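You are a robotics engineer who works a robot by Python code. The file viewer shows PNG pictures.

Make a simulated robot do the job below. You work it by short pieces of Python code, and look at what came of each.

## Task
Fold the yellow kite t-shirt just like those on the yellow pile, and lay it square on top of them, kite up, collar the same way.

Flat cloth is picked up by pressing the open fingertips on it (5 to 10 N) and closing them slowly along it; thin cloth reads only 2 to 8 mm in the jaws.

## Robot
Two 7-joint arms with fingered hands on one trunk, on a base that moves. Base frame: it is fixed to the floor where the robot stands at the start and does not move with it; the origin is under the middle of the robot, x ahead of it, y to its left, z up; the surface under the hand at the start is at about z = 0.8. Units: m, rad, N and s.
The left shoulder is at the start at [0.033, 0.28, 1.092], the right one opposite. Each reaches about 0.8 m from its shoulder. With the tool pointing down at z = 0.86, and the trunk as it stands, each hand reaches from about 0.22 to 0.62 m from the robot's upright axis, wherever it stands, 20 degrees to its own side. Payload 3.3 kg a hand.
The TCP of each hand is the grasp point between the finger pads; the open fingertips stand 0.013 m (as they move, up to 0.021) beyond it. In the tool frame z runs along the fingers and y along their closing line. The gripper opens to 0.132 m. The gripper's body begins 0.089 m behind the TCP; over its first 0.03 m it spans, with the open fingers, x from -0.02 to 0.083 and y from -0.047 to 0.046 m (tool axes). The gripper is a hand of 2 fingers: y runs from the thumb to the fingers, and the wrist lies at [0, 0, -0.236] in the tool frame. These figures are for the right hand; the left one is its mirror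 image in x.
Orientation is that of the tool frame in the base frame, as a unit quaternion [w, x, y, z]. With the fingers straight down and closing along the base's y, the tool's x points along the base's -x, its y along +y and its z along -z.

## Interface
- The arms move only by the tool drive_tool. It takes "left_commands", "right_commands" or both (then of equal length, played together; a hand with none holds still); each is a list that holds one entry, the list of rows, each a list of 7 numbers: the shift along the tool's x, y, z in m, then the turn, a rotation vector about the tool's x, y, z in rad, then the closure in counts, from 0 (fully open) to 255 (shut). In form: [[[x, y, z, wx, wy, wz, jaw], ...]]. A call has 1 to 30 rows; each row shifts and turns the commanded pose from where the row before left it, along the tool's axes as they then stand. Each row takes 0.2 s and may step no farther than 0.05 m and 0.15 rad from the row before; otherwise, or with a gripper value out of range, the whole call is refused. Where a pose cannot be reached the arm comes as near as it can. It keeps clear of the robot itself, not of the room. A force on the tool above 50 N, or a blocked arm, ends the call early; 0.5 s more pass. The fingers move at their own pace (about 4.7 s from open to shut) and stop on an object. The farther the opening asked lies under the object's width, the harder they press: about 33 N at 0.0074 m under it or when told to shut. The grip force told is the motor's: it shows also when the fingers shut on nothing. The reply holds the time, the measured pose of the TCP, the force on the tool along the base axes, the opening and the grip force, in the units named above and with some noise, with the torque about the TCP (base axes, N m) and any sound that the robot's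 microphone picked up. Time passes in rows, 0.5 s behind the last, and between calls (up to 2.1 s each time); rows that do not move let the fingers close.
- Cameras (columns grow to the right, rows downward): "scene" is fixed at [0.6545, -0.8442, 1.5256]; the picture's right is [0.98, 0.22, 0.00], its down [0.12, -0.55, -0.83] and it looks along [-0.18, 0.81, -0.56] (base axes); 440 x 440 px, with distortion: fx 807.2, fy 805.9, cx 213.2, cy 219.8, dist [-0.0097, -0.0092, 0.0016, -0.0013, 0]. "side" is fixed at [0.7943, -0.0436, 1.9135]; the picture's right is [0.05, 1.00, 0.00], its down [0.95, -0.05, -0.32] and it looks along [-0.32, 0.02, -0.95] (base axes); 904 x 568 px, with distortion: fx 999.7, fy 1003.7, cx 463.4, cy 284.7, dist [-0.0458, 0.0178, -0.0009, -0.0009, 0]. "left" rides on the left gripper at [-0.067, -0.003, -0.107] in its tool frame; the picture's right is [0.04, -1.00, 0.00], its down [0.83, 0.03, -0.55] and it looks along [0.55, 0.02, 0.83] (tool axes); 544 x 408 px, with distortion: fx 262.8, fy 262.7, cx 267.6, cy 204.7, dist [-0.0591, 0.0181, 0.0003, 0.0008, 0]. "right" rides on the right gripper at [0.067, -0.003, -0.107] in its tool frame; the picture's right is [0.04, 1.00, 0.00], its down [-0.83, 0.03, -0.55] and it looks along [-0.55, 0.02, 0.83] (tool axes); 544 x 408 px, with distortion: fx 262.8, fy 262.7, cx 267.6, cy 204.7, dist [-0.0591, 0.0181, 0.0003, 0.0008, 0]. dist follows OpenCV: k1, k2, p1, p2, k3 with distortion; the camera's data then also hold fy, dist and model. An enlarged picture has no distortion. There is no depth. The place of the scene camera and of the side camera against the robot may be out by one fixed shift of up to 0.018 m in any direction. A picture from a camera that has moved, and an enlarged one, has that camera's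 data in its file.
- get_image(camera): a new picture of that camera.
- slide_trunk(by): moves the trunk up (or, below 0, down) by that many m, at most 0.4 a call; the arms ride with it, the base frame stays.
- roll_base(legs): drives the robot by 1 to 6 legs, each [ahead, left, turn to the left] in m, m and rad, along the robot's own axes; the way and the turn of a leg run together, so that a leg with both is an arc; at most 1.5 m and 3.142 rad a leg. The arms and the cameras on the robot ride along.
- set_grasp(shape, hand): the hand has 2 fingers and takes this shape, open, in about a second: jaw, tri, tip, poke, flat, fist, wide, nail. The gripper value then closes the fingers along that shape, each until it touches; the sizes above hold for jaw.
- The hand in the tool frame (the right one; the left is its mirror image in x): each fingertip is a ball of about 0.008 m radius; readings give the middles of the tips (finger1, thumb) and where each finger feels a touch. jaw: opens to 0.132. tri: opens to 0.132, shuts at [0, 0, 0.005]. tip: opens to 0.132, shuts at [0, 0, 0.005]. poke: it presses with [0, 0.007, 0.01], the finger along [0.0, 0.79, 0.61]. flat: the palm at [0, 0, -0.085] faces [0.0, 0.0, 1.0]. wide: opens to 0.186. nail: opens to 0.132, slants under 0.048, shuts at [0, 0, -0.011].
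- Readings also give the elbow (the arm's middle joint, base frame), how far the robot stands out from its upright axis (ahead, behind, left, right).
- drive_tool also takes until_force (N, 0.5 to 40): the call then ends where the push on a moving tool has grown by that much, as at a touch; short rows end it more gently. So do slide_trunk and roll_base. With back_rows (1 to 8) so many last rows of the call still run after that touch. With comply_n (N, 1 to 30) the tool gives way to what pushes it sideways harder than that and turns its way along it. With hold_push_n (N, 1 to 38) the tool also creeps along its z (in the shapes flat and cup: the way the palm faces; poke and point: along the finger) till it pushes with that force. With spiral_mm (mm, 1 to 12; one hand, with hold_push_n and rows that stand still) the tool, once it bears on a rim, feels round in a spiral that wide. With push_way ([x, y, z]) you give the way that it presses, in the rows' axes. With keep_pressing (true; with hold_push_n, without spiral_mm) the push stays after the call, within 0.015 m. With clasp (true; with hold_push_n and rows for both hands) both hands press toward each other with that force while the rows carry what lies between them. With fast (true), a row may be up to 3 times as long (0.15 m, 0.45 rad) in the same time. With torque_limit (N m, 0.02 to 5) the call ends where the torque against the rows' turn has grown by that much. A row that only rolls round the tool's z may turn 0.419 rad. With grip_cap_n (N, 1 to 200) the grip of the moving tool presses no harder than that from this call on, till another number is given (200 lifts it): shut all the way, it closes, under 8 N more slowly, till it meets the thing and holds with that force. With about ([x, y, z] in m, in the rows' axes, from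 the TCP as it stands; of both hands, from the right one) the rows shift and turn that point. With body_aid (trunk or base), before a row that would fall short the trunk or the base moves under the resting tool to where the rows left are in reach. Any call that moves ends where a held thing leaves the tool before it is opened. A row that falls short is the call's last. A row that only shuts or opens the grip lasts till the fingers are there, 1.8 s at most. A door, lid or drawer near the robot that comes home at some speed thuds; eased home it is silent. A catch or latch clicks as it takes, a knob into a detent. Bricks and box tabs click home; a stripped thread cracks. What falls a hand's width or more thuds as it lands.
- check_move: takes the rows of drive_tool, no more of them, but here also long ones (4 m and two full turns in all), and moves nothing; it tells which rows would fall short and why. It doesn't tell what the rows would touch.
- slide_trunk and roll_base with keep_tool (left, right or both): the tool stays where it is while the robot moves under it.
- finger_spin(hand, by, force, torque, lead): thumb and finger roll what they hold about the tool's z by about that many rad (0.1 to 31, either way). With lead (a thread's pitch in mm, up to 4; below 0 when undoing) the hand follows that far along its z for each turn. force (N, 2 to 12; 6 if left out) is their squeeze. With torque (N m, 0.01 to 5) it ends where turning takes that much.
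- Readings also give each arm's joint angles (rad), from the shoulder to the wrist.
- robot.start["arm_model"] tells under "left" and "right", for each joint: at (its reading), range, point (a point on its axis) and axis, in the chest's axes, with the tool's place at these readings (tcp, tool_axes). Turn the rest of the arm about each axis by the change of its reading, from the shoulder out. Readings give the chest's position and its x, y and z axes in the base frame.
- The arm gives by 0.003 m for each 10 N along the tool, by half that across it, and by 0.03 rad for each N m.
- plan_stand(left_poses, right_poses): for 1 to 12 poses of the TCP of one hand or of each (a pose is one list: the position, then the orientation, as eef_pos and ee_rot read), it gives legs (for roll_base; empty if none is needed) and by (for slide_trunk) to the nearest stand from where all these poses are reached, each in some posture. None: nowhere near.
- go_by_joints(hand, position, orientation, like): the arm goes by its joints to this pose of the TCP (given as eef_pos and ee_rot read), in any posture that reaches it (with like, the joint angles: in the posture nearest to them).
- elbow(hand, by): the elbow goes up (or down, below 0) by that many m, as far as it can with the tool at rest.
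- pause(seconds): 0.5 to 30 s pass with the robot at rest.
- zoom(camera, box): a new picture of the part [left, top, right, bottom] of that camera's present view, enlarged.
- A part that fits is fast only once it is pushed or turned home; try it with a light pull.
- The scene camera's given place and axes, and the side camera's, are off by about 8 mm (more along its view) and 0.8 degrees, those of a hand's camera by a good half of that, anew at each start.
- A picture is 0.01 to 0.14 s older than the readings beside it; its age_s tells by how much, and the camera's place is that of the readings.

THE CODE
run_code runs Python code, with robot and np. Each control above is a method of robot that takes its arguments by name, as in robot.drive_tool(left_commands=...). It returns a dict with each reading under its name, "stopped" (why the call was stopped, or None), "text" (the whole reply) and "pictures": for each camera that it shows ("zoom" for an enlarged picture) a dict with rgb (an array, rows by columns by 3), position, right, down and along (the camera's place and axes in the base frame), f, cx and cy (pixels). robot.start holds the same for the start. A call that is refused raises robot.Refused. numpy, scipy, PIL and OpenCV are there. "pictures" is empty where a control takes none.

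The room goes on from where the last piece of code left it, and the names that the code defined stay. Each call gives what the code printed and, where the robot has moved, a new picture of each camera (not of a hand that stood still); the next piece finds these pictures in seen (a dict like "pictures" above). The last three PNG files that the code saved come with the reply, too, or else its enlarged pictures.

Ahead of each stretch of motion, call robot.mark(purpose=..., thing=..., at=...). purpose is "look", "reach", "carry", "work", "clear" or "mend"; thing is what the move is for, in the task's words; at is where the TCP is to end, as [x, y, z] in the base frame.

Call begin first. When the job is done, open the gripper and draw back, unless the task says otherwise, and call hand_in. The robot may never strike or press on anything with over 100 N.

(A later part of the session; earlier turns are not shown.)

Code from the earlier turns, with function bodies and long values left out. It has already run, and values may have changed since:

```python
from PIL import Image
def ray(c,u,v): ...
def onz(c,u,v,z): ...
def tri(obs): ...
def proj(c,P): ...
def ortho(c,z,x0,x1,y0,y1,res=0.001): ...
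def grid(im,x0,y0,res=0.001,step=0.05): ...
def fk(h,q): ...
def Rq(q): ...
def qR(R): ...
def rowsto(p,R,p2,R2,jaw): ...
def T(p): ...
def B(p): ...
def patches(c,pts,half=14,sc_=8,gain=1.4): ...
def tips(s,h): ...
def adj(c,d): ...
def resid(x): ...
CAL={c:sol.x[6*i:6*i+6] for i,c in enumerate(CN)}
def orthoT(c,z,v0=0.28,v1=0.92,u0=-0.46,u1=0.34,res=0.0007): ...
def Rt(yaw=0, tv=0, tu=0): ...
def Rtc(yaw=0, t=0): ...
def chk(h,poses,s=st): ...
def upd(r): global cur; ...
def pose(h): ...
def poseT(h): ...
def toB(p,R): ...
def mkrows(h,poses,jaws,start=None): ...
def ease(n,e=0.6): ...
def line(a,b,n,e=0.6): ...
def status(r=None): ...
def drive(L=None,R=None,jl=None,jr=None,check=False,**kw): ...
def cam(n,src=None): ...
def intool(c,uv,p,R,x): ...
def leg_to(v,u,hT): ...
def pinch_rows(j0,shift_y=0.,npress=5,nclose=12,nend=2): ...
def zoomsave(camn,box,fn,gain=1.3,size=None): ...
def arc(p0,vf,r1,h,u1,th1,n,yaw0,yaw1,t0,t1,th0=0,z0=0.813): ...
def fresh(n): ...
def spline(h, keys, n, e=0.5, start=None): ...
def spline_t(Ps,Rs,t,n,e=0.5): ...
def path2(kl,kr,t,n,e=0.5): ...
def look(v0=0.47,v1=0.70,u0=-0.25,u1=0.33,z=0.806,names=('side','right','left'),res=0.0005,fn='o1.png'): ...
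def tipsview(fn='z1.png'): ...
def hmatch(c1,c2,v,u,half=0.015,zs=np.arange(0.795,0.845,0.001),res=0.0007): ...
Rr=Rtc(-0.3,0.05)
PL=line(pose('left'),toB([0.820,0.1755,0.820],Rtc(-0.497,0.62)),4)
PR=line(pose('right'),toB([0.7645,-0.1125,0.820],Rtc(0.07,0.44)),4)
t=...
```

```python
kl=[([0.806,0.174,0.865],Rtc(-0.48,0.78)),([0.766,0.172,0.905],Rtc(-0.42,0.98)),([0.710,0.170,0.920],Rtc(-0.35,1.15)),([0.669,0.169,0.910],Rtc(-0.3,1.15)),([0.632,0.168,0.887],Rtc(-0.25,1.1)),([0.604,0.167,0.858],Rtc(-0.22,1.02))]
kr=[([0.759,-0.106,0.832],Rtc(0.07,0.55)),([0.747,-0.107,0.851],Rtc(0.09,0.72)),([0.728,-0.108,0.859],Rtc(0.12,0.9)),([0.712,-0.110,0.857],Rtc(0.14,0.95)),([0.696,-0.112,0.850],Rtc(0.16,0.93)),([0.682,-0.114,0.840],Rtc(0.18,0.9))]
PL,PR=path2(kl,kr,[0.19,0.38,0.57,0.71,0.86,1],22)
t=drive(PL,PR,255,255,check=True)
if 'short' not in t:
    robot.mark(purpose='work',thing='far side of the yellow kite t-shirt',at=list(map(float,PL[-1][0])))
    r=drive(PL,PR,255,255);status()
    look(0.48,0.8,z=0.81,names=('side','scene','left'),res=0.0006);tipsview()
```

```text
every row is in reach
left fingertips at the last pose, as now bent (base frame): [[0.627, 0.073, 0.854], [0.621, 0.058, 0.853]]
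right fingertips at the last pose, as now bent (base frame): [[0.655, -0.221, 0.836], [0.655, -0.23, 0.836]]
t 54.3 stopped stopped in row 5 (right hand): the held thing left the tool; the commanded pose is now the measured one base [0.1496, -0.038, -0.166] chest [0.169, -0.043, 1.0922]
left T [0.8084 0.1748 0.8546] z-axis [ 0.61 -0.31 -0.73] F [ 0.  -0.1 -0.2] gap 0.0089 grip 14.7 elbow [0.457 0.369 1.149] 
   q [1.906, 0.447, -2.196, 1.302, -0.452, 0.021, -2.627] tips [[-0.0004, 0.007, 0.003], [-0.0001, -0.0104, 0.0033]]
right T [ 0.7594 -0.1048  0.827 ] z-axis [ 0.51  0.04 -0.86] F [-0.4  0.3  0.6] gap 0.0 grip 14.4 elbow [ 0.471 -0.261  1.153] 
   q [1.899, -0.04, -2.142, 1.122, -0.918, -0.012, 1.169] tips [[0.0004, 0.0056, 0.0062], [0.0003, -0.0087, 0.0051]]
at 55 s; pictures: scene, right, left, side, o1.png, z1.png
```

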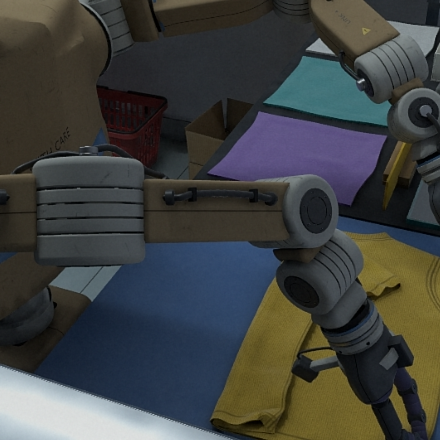

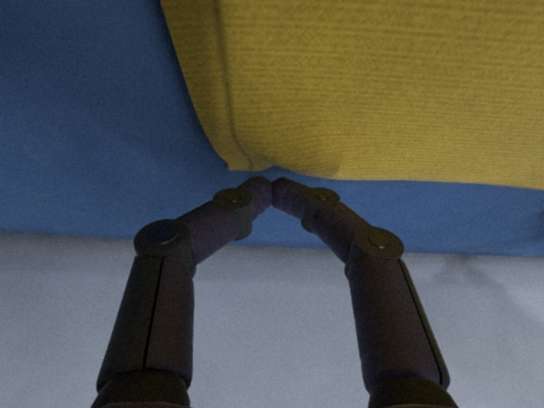

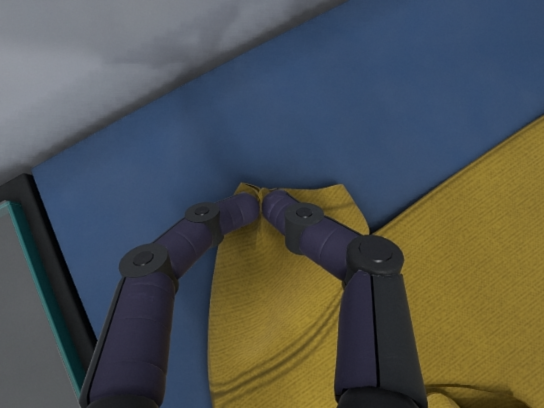

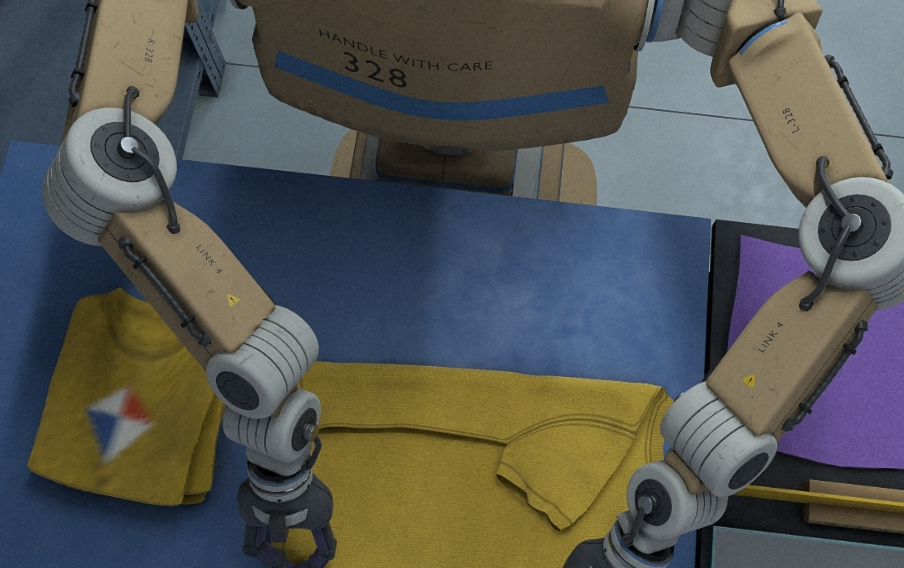

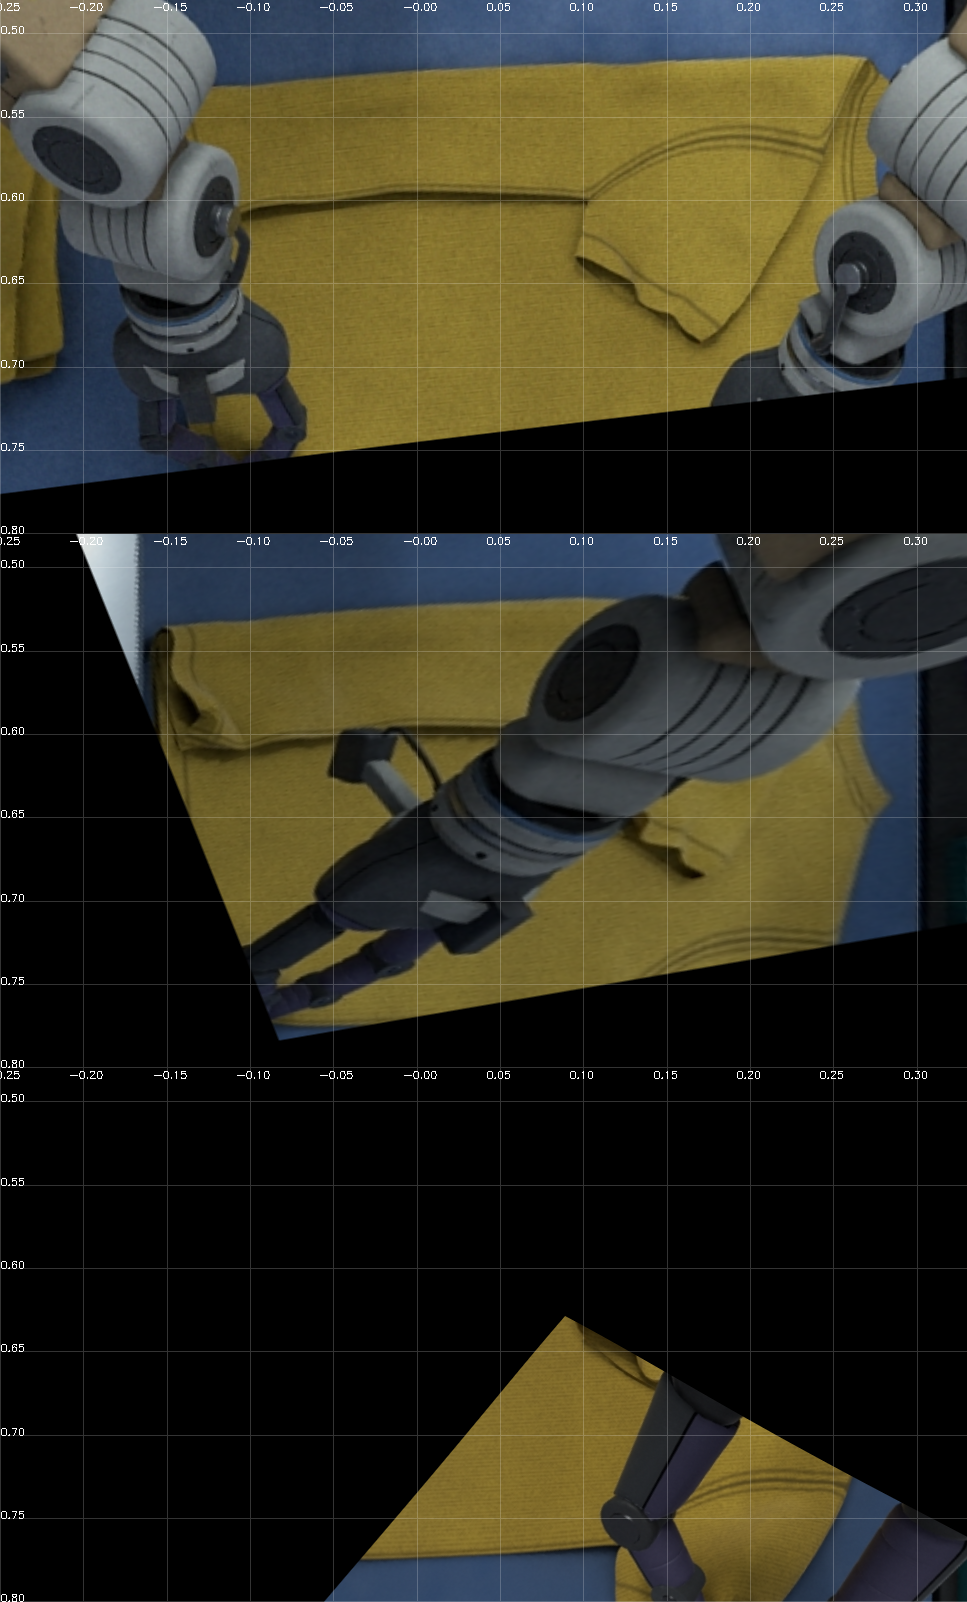

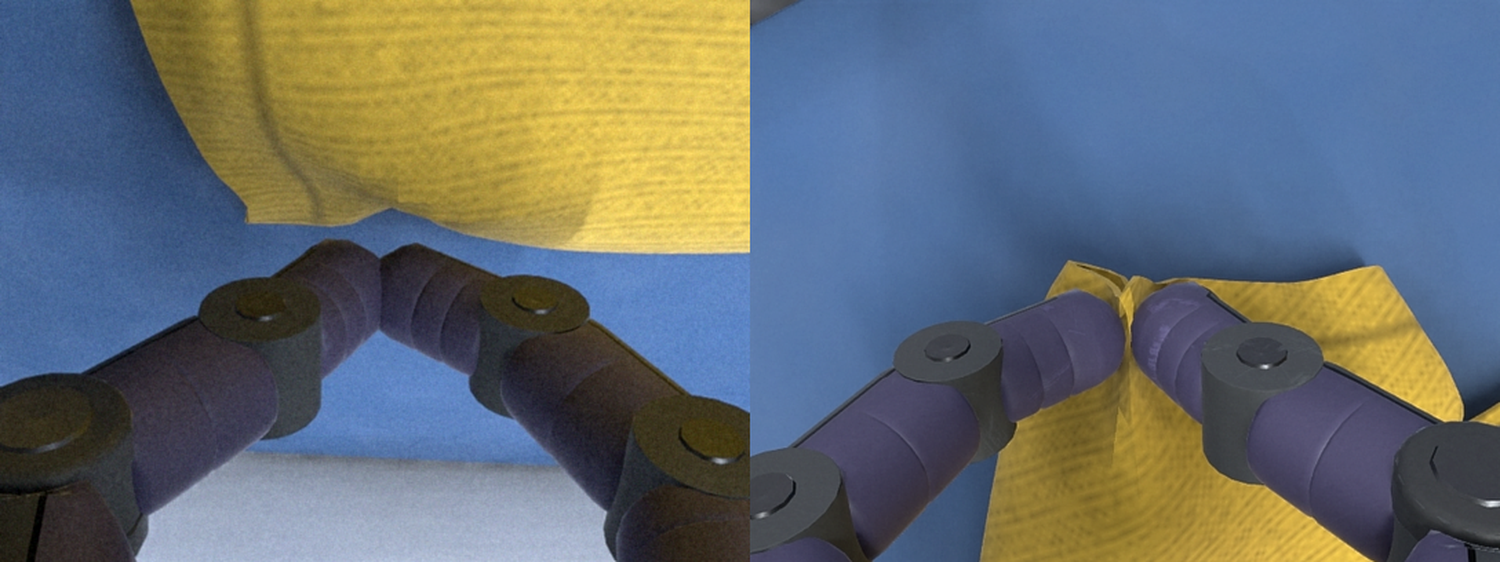

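```python
cr=fresh('right')
Image.fromarray(orthoT(cr,0.803,0.68,0.82,-0.18,0.02,0.0002)).save('o1.png')
print(T(onz(cr,229,170,0.803)),T(onz(cr,275,166,0.81)),T(onz(cr,340,180,0.803)),T(onz(cr,400,181,0.803)))
```

```text
[ 0.7771 -0.1278  0.803 ] [ 0.7593 -0.1032  0.81  ] [ 0.7791 -0.0607  0.803 ] [ 0.775 -0.024  0.803]
at 55 s; pictures: o1.png
```

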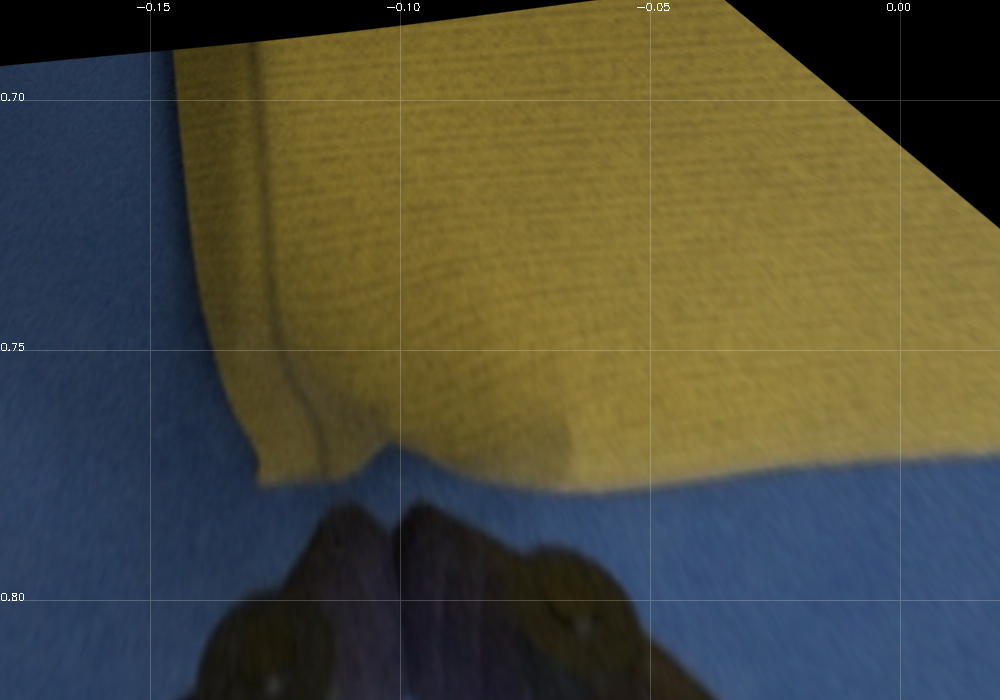

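```python
Rr=Rtc(0.05,0.38)
_,PR=path2(None,[([0.757,-0.100,0.834],Rtc(0.06,0.44)),([0.755,-0.097,0.832],Rr),([0.755,-0.097,0.821],Rr)],[0.35,0.65,1],6)
t=drive(None,PR+[toB([0.755,-0.097,0.81],Rr)],None,187,check=True)
if 'short' not in t:
    robot.mark(purpose='mend',thing='far hem corner of the yellow kite t-shirt',at=list(map(float,B([0.755,-0.092,0.812]))))
    r=drive(None,PR,None,185);status()
    pw=Rtc(0,0.38).T@np.array([0,0,-1.])
    r=upd(robot.drive_tool(right_commands=[pinch_rows(185,0.005,4,12)],hold_push_n=7,push_way=list(map(float,pw))));status()
    look(0.48,0.8,z=0.808,names=('side',),res=0.0006);tipsview()
```

```text
every row is in reach
right fingertips at the last pose, as now bent (base frame): [[0.732, -0.216, 0.806], [0.73, -0.226, 0.807]]
t 56.2 stopped None base [0.1496, -0.038, -0.166] chest [0.1693, -0.0429, 1.0922]
left T [0.8079 0.1749 0.8548] z-axis [ 0.6  -0.32 -0.73] F [ 0.  -0.3  0.2] gap 0.0083 grip 14.7 elbow [0.455 0.37  1.149] 
   q [1.908, 0.449, -2.196, 1.306, -0.454, 0.021, -2.627] tips [[-0.0004, 0.007, 0.003], [0.0002, -0.0094, 0.003]]
right T [ 0.7558 -0.0963  0.821 ] z-axis [ 0.37  0.02 -0.93] F [-0.1  0.1  0. ] gap 0.037 grip 0.1 elbow [ 0.466 -0.215  1.135] 
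   q [1.848, -0.204, -2.203, 0.744, -1.005, 0.307, 1.047] tips [[-0.0003, 0.0268, 0.0054], [0.0, -0.0265, 0.0052]]
t 62.8 stopped None base [0.1496, -0.038, -0.166] chest [0.1683, -0.0427, 1.0922]
left T [0.8077 0.175  0.855 ] z-axis [ 0.6  -0.32 -0.73] F [-0.4 -0.5  0. ] gap 0.0083 grip 15.0 elbow [0.457 0.369 1.149] 
   q [1.906, 0.447, -2.197, 1.3, -0.454, 0.023, -2.628] tips [[-0.0004, 0.007, 0.003], [0.0002, -0.0094, 0.003]]
right T [ 0.7565 -0.0921  0.8131] z-axis [ 0.37  0.01 -0.93] F [-0.7 -0.9  8.1] gap 0.0109 grip 33.1 elbow [ 0.464 -0.208  1.126] 
   q [1.819, -0.232, -2.218, 0.696, -0.997, 0.311, 1.04] tips [[0.0, 0.0077, 0.002], [0.0004, -0.0093, 0.002]]
at 63 s; pictures: scene, right, side, o1.png, z1.png
```

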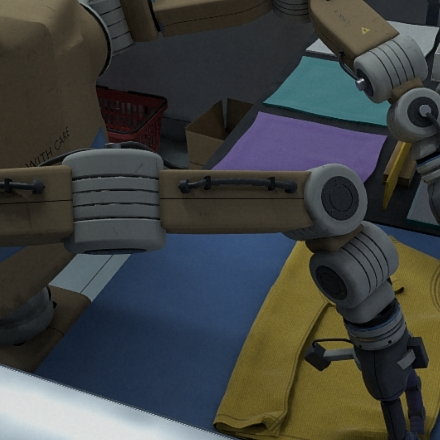

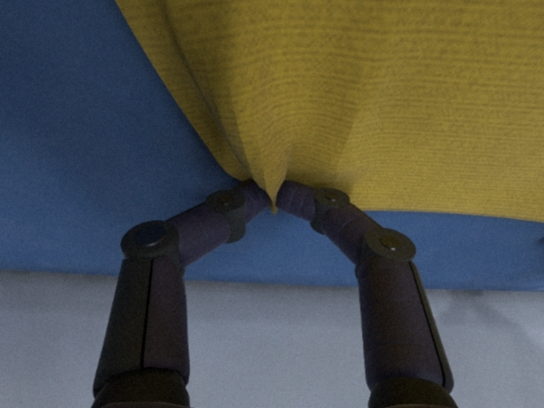

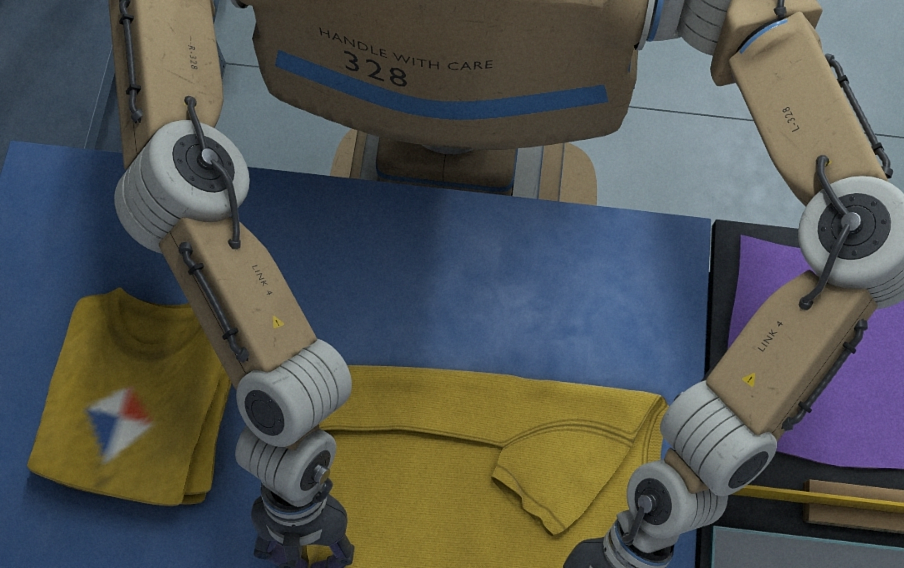

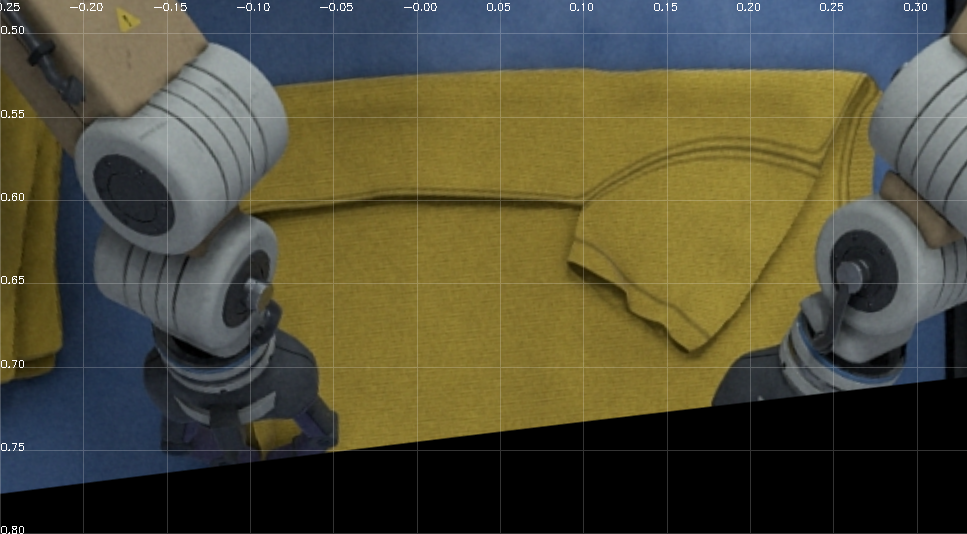

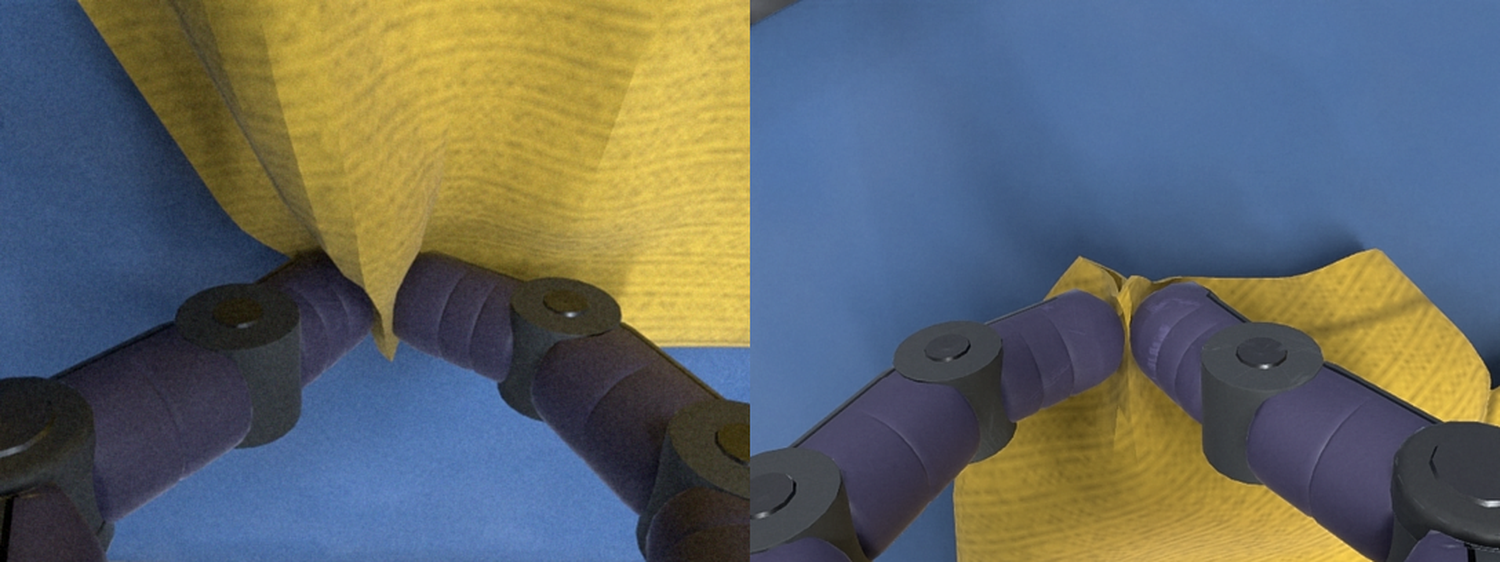

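```python
kl=[([0.796,0.173,0.883],Rtc(-0.46,0.86)),([0.764,0.171,0.908],Rtc(-0.42,1.0)),([0.716,0.169,0.920],Rtc(-0.35,1.15)),([0.675,0.168,0.910],Rtc(-0.3,1.15)),([0.638,0.167,0.887],Rtc(-0.25,1.1)),([0.610,0.166,0.858],Rtc(-0.22,1.02))]
kr=[([0.753,-0.093,0.832],Rtc(0.05,0.52)),([0.744,-0.095,0.848],Rtc(0.08,0.72)),([0.729,-0.097,0.856],Rtc(0.11,0.9)),([0.714,-0.100,0.854],Rtc(0.14,0.95)),([0.700,-0.102,0.848],Rtc(0.16,0.93)),([0.688,-0.104,0.840],Rtc(0.18,0.9))]
PL,PR=path2(kl,kr,[0.18,0.36,0.55,0.70,0.86,1],20)
t=drive(PL,PR,255,255,check=True)
if 'short' not in t:
    robot.mark(purpose='work',thing='far side of the yellow kite t-shirt',at=list(map(float,PL[-1][0])))
    r=drive(PL,PR,255,255);status()
    look(0.48,0.8,z=0.81,names=('side','scene','left'),res=0.0006);tipsview()
```

```text
every row is in reach
left fingertips at the last pose, as now bent (base frame): [[0.635, 0.069, 0.856], [0.629, 0.054, 0.856]]
right fingertips at the last pose, as now bent (base frame): [[0.662, -0.207, 0.836], [0.662, -0.224, 0.836]]
t 68.1 stopped None base [0.1496, -0.038, -0.166] chest [0.1681, -0.0432, 1.0922]
left T [0.612  0.1665 0.8572] z-axis [ 0.83 -0.19 -0.52] F [ 0.3 -0.1  0.3] gap 0.0059 grip 14.9 elbow [0.457 0.357 1.165] 
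   q [1.965, 0.398, -2.241, 2.412, -1.14, -1.187, -1.389] tips [[-0.0004, 0.007, 0.003], [0.0002, -0.0092, 0.0038]]
right T [ 0.6867 -0.1043  0.8375] z-axis [ 0.77  0.14 -0.62] F [0.1 0.8 0.3] gap 0.0109 grip 33.4 elbow [ 0.47  -0.311  1.165] 
   q [1.939, 0.129, -2.155, 1.883, -0.913, -0.768, 1.501] tips [[0.0, 0.0077, 0.002], [0.0004, -0.0093, 0.002]]
at 68 s; pictures: scene, right, left, side, o1.png, z1.png
```

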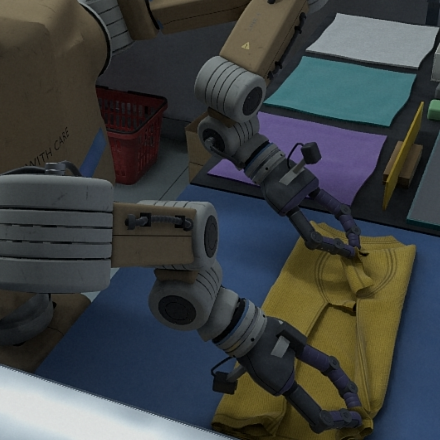

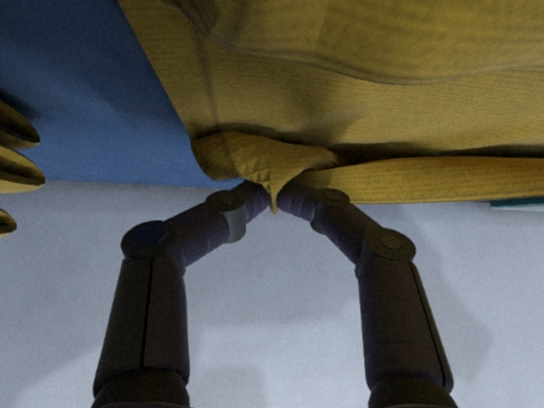

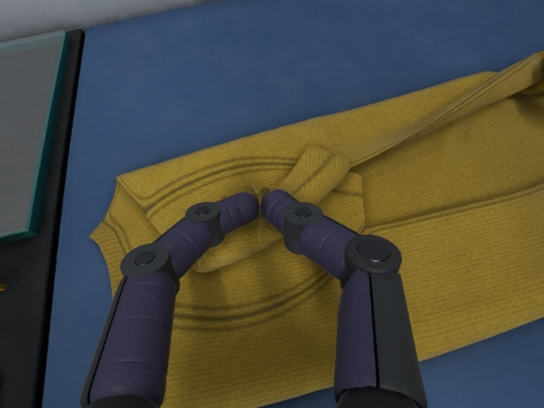

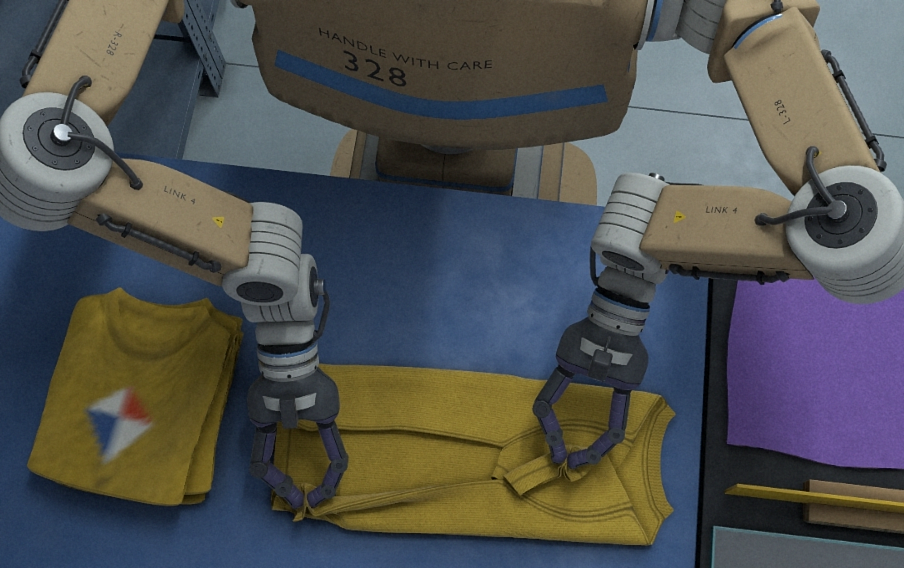

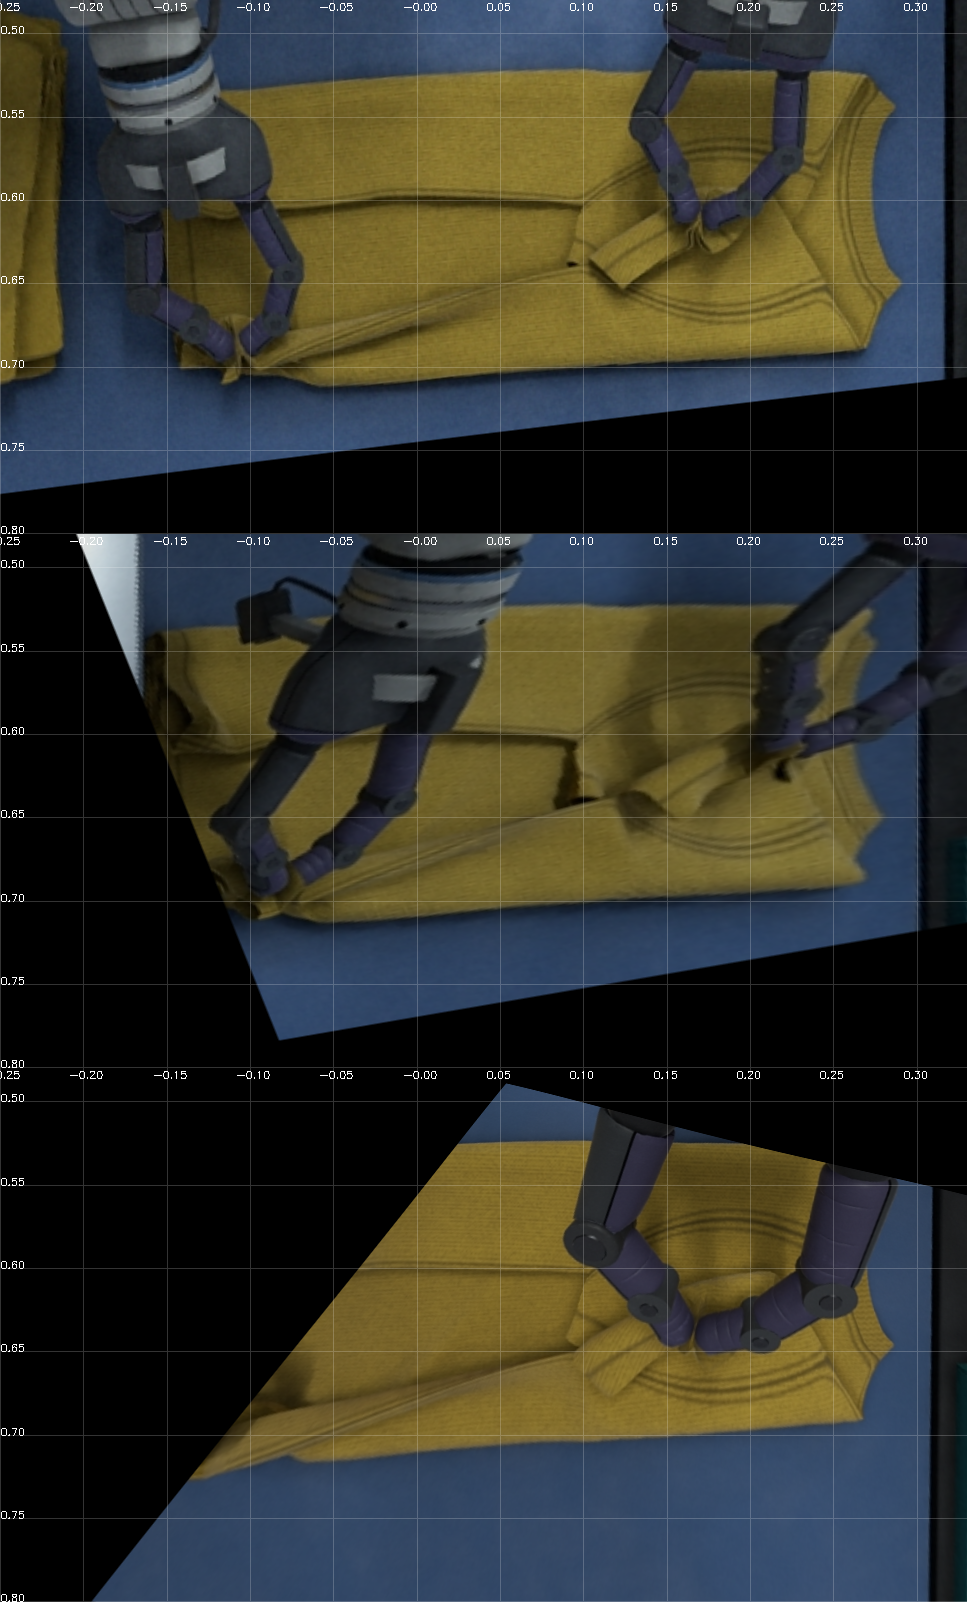

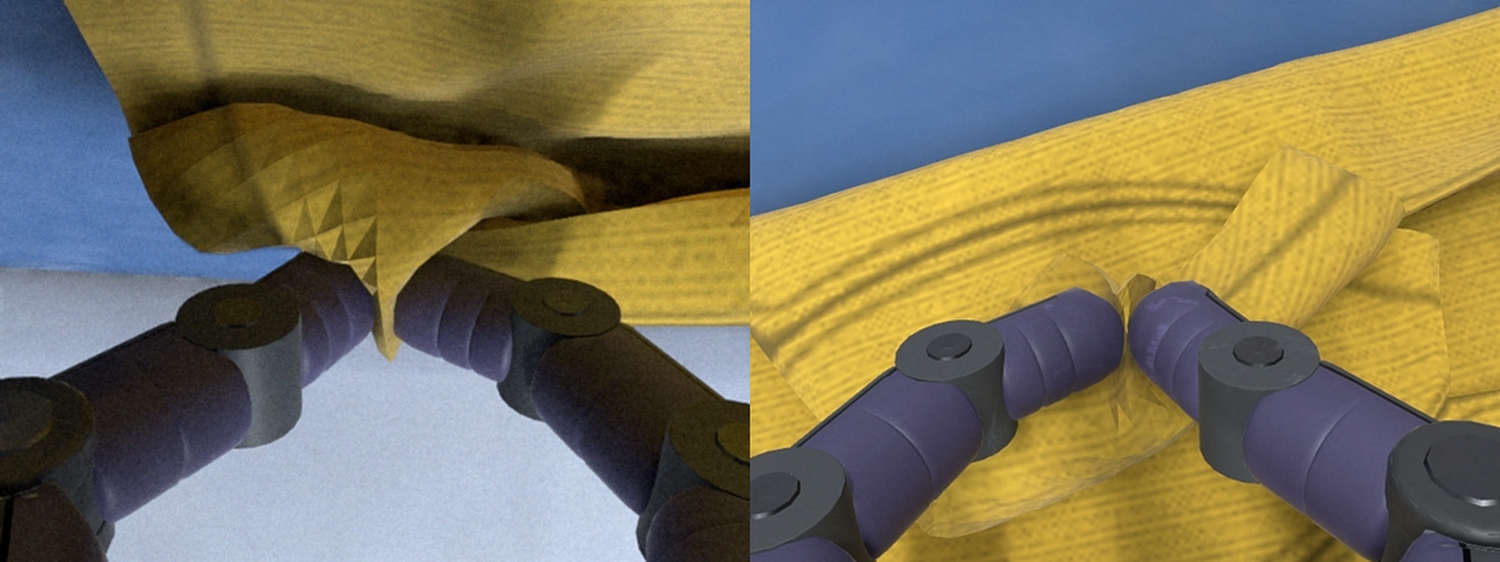

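```python
PL=line(pose('left'),toB([0.594,0.172,0.845],Rtc(-0.2,0.98)),4);PR=line(pose('right'),toB([0.676,-0.107,0.834],Rtc(0.18,0.9)),4)
t=drive(PL,PR,255,255,check=True)
if 'short' not in t:
    robot.mark(purpose='work',thing='far side of the yellow kite t-shirt',at=list(map(float,PL[-1][0])))
    r=drive(PL,PR,255,255);status()
    robot.mark(purpose='clear',thing='far side of the yellow kite t-shirt',at=list(map(float,PL[-1][0])))
    r=upd(robot.drive_tool(left_commands=[[[0,0,0,0,0,0,195]]],right_commands=[[[0,0,0,0,0,0,200]]]));status()
    look(0.48,0.76,z=0.815,names=('side','scene'),res=0.0005)
    a=zoomsave('side',[250,450,400,545],None,1.5);b=zoomsave('side',[490,420,680,540],None,1.5)
    Image.fromarray(np.vstack([a,b])).save('z1.png')
    a=zoomsave('scene',[310,360,400,440],None,2,(700,700));b=zoomsave('scene',[315,225,415,325],None,2,(700,700))
    Image.fromarray(np.hstack([a,b])).save('z2.png')
```

```text
every row is in reach
left fingertips at the last pose, as now bent (base frame): [[0.618, 0.077, 0.844], [0.613, 0.062, 0.843]]
right fingertips at the last pose, as now bent (base frame): [[0.651, -0.208, 0.833], [0.651, -0.225, 0.833]]
t 69.5 stopped None base [0.1496, -0.038, -0.166] chest [0.168, -0.0435, 1.0919]
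left T [0.5947 0.1712 0.8458] z-axis [ 0.81 -0.16 -0.56] F [-0.  -0.9 -0.1] gap 0.0059 grip 15.2 elbow [0.464 0.255 1.191] 
   q [2.058, 0.03, -2.477, 2.461, -1.353, -1.168, -0.73] tips [[-0.0004, 0.007, 0.003], [0.0002, -0.0092, 0.0038]]
right T [ 0.6765 -0.107   0.8335] z-axis [ 0.77  0.14 -0.62] F [0.3 1.1 0.1] gap 0.0109 grip 32.8 elbow [ 0.471 -0.31   1.163] 
   q [1.934, 0.127, -2.155, 1.923, -0.946, -0.798, 1.55] tips [[0.0, 0.0077, 0.002], [0.0004, -0.0093, 0.002]]
t 71.0 stopped None base [0.1496, -0.038, -0.166] chest [0.168, -0.0435, 1.0919]
left T [0.5948 0.1711 0.8459] z-axis [ 0.82 -0.16 -0.56] F [-0.1 -0.2 -0.1] gap 0.032 grip 0.0 elbow [0.464 0.256 1.191] 
   q [2.058, 0.03, -2.475, 2.459, -1.353, -1.166, -0.731] tips [[-0.0003, 0.0239, 0.0051], [-0.0003, -0.0239, 0.0051]]
right T [ 0.6766 -0.1071  0.8336] z-axis [ 0.77  0.14 -0.62] F [0.1 0.6 0.1] gap 0.0271 grip 0.0 elbow [ 0.471 -0.31   1.163] 
   q [1.936, 0.127, -2.155, 1.923, -0.946, -0.798, 1.548] tips [[-0.0003, 0.0213, 0.0052], [-0.0003, -0.0218, 0.0043]]
at 71 s; pictures: scene, right, left, side, o1.png, z1.png, z2.png
```

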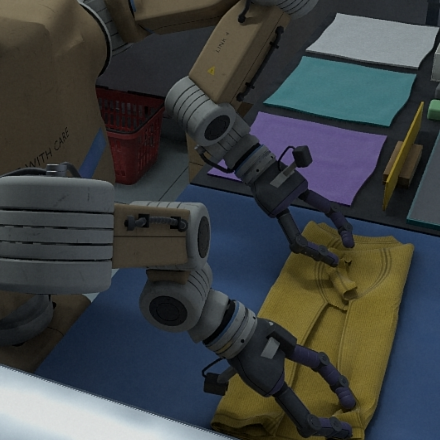

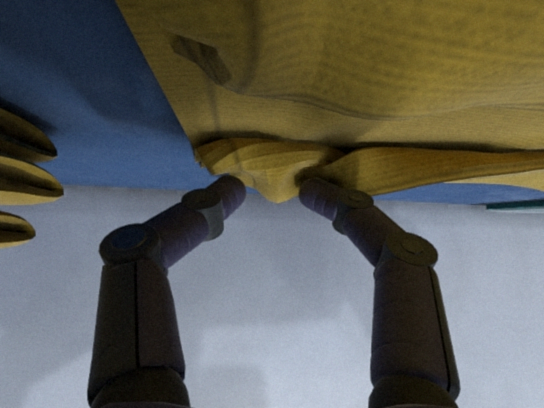

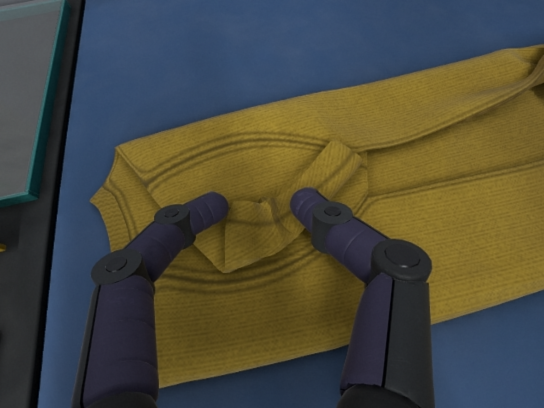

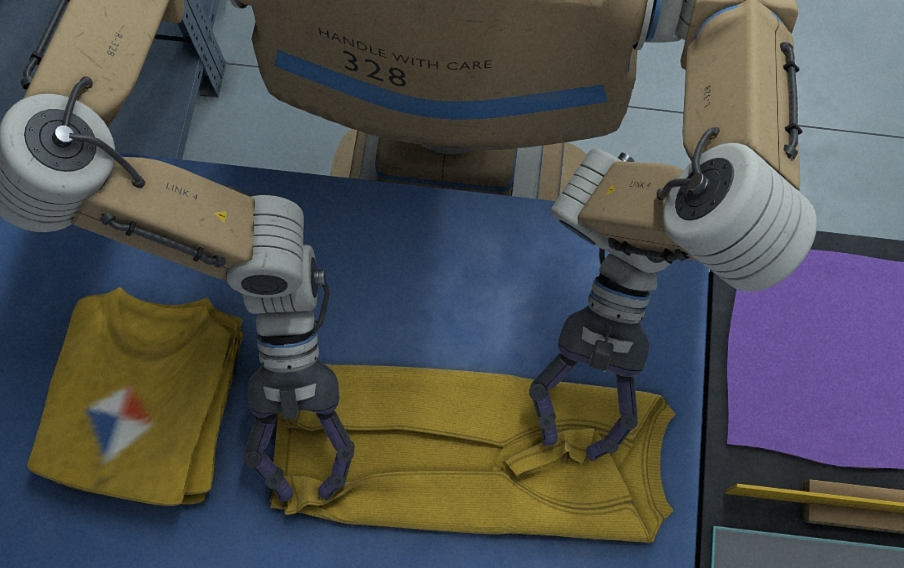

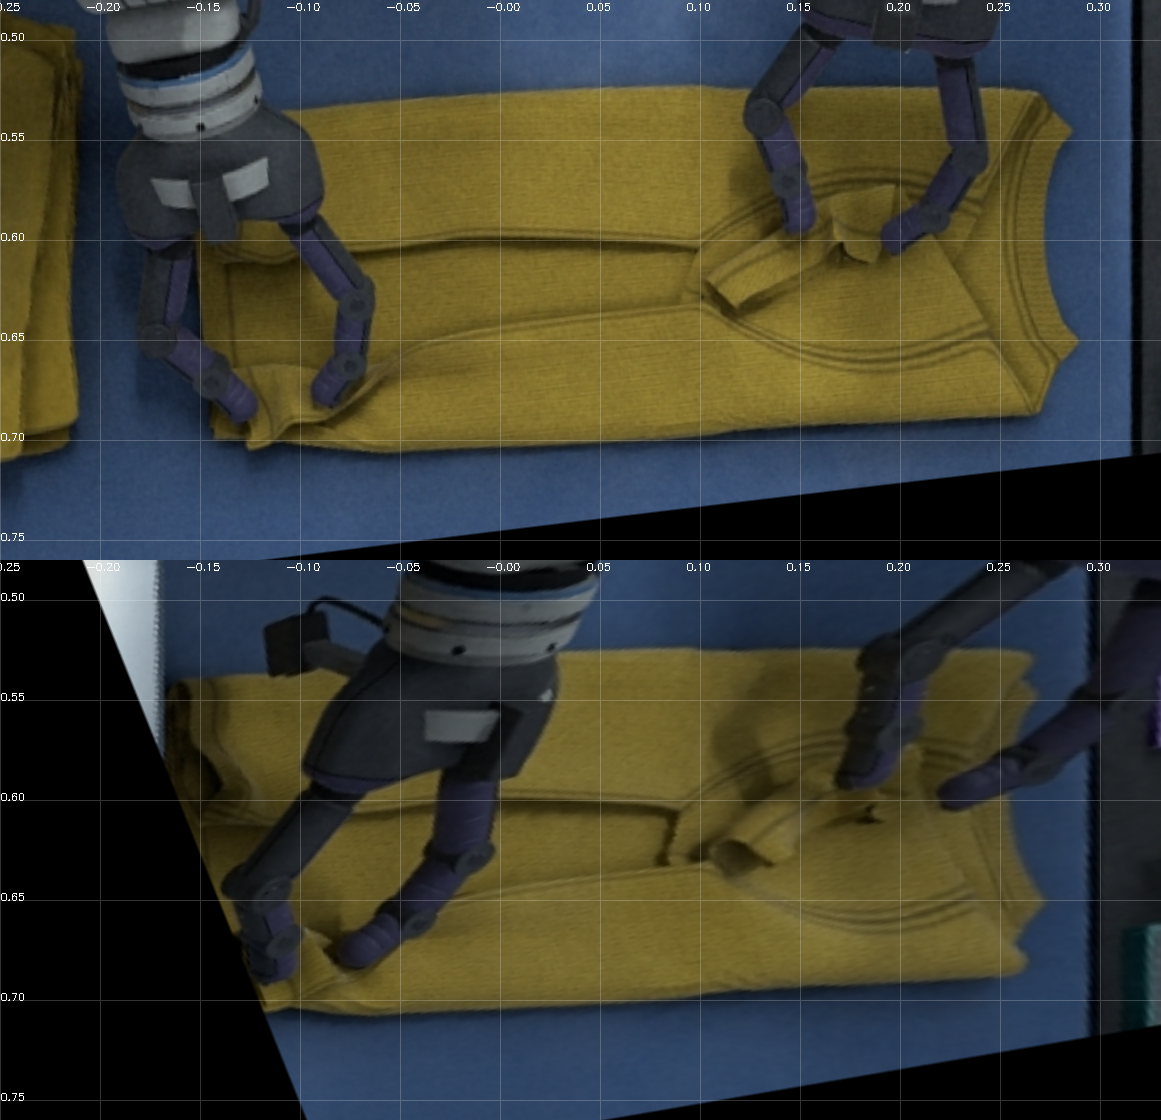

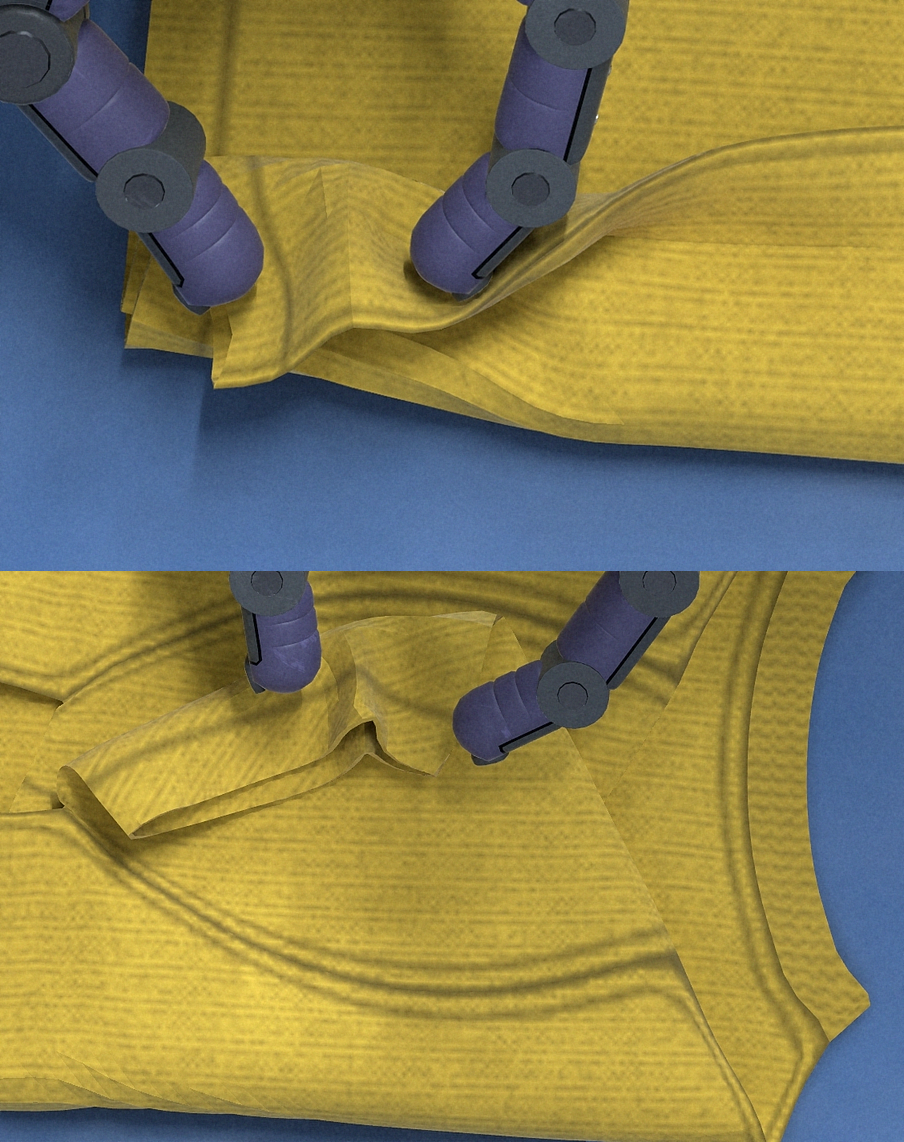

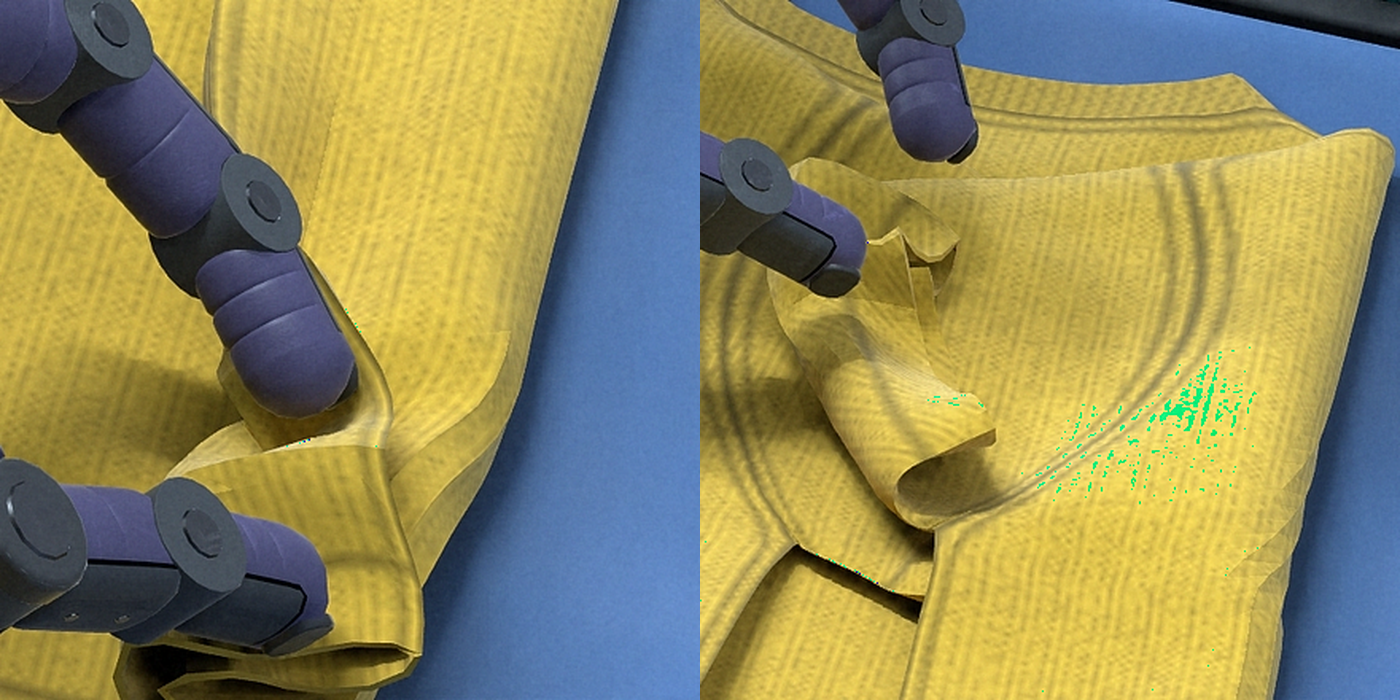

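```python
def zz(n,box): return adj(robot.zoom(camera=n,box=box)['pictures']['zoom'],CAL[n])
s1,s2=zz('side',[250,450,400,545]),zz('side',[490,420,680,540]);c1,c2=zz('scene',[310,360,400,440]),zz('scene',[315,225,415,325])
k=440/700
def tt(a,pa,b,pb):
    x,e=tri([(a,*pa),(b,*pb)]);return T(x),e
print('hem corner',tt(s1,(214,387),c1,(420*k,655*k)))
print('hem peak',tt(s1,(352,327),c1,(388*k,448*k)))
print('cuff inner corner',tt(s2,(131,837-571),c2,((995-700)*k,437*k)))
print('cuff pleat',tt(s2,(368,722-571),c2,((900-700)*k,232*k)))
print('cuff outer corner',tt(s2,(437,774-571),c2,((958-700)*k,245*k)))
print('armpit',tt(s2,(63,808-571),c2,((935-700)*k,530*k)))
print('shoulder seam',tt(s2,(672,952-571),c2,((1175-700)*k,165*k)))
print('near armpit',tt(s2,(62,705-571),c2,((797-700)*k,545*k)))
cs,cc,cl=fresh('side'),fresh('scene'),fresh('left')
for v,u in ((0.66,0.17),(0.657,0.20),(0.65,0.135),(0.70,-0.04),(0.70,0.02),(0.69,0.17),(0.57,0.14),(0.6,0.05)): print(v,u,hmatch(cs,cc,v,u,0.012),hmatch(cs,cl,v,u,0.012))
Image.fromarray(s1['rgb']).save('z1.png')
```

```text
hem corner (array([ 0.7065, -0.124 ,  0.8223]), [0.0008, 0.0008])
hem peak (array([ 0.6944, -0.0994,  0.8343]), [0.001, 0.001])
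cuff inner corner (array([0.6367, 0.1182, 0.8288]), [0.0004, 0.0004])
cuff pleat (array([0.6044, 0.1691, 0.8327]), [0.0001, 0.0001])
cuff outer corner (array([0.6123, 0.1871, 0.8188]), [0.0003, 0.0003])
armpit (array([0.6301, 0.1025, 0.8158]), [0.0004, 0.0004])
shoulder seam (array([0.6448, 0.2452, 0.8074]), [0.0004, 0.0004])
near armpit (array([0.6045, 0.0999, 0.8059]), [0.0001, 0.0001])
0.66 0.17 (0.816, 0.95) (0.817, 0.83)
0.657 0.2 (0.815, 0.94) (0.816, 0.78)
0.65 0.135 (0.817, 0.75) (0.818, 0.86)
0.7 -0.04 (0.836, 0.98) (0.811, 0.98)
0.7 0.02 (0.844, 0.99) (0.809, 0.98)
0.69 0.17 (0.811, 0.98) (0.815, 0.97)
0.57 0.14 (0.795, 0.6) (0.844, 0.67)
0.6 0.05 (0.805, 0.98) (0.811, 0.95)
at 71 s; pictures: z1.png
```

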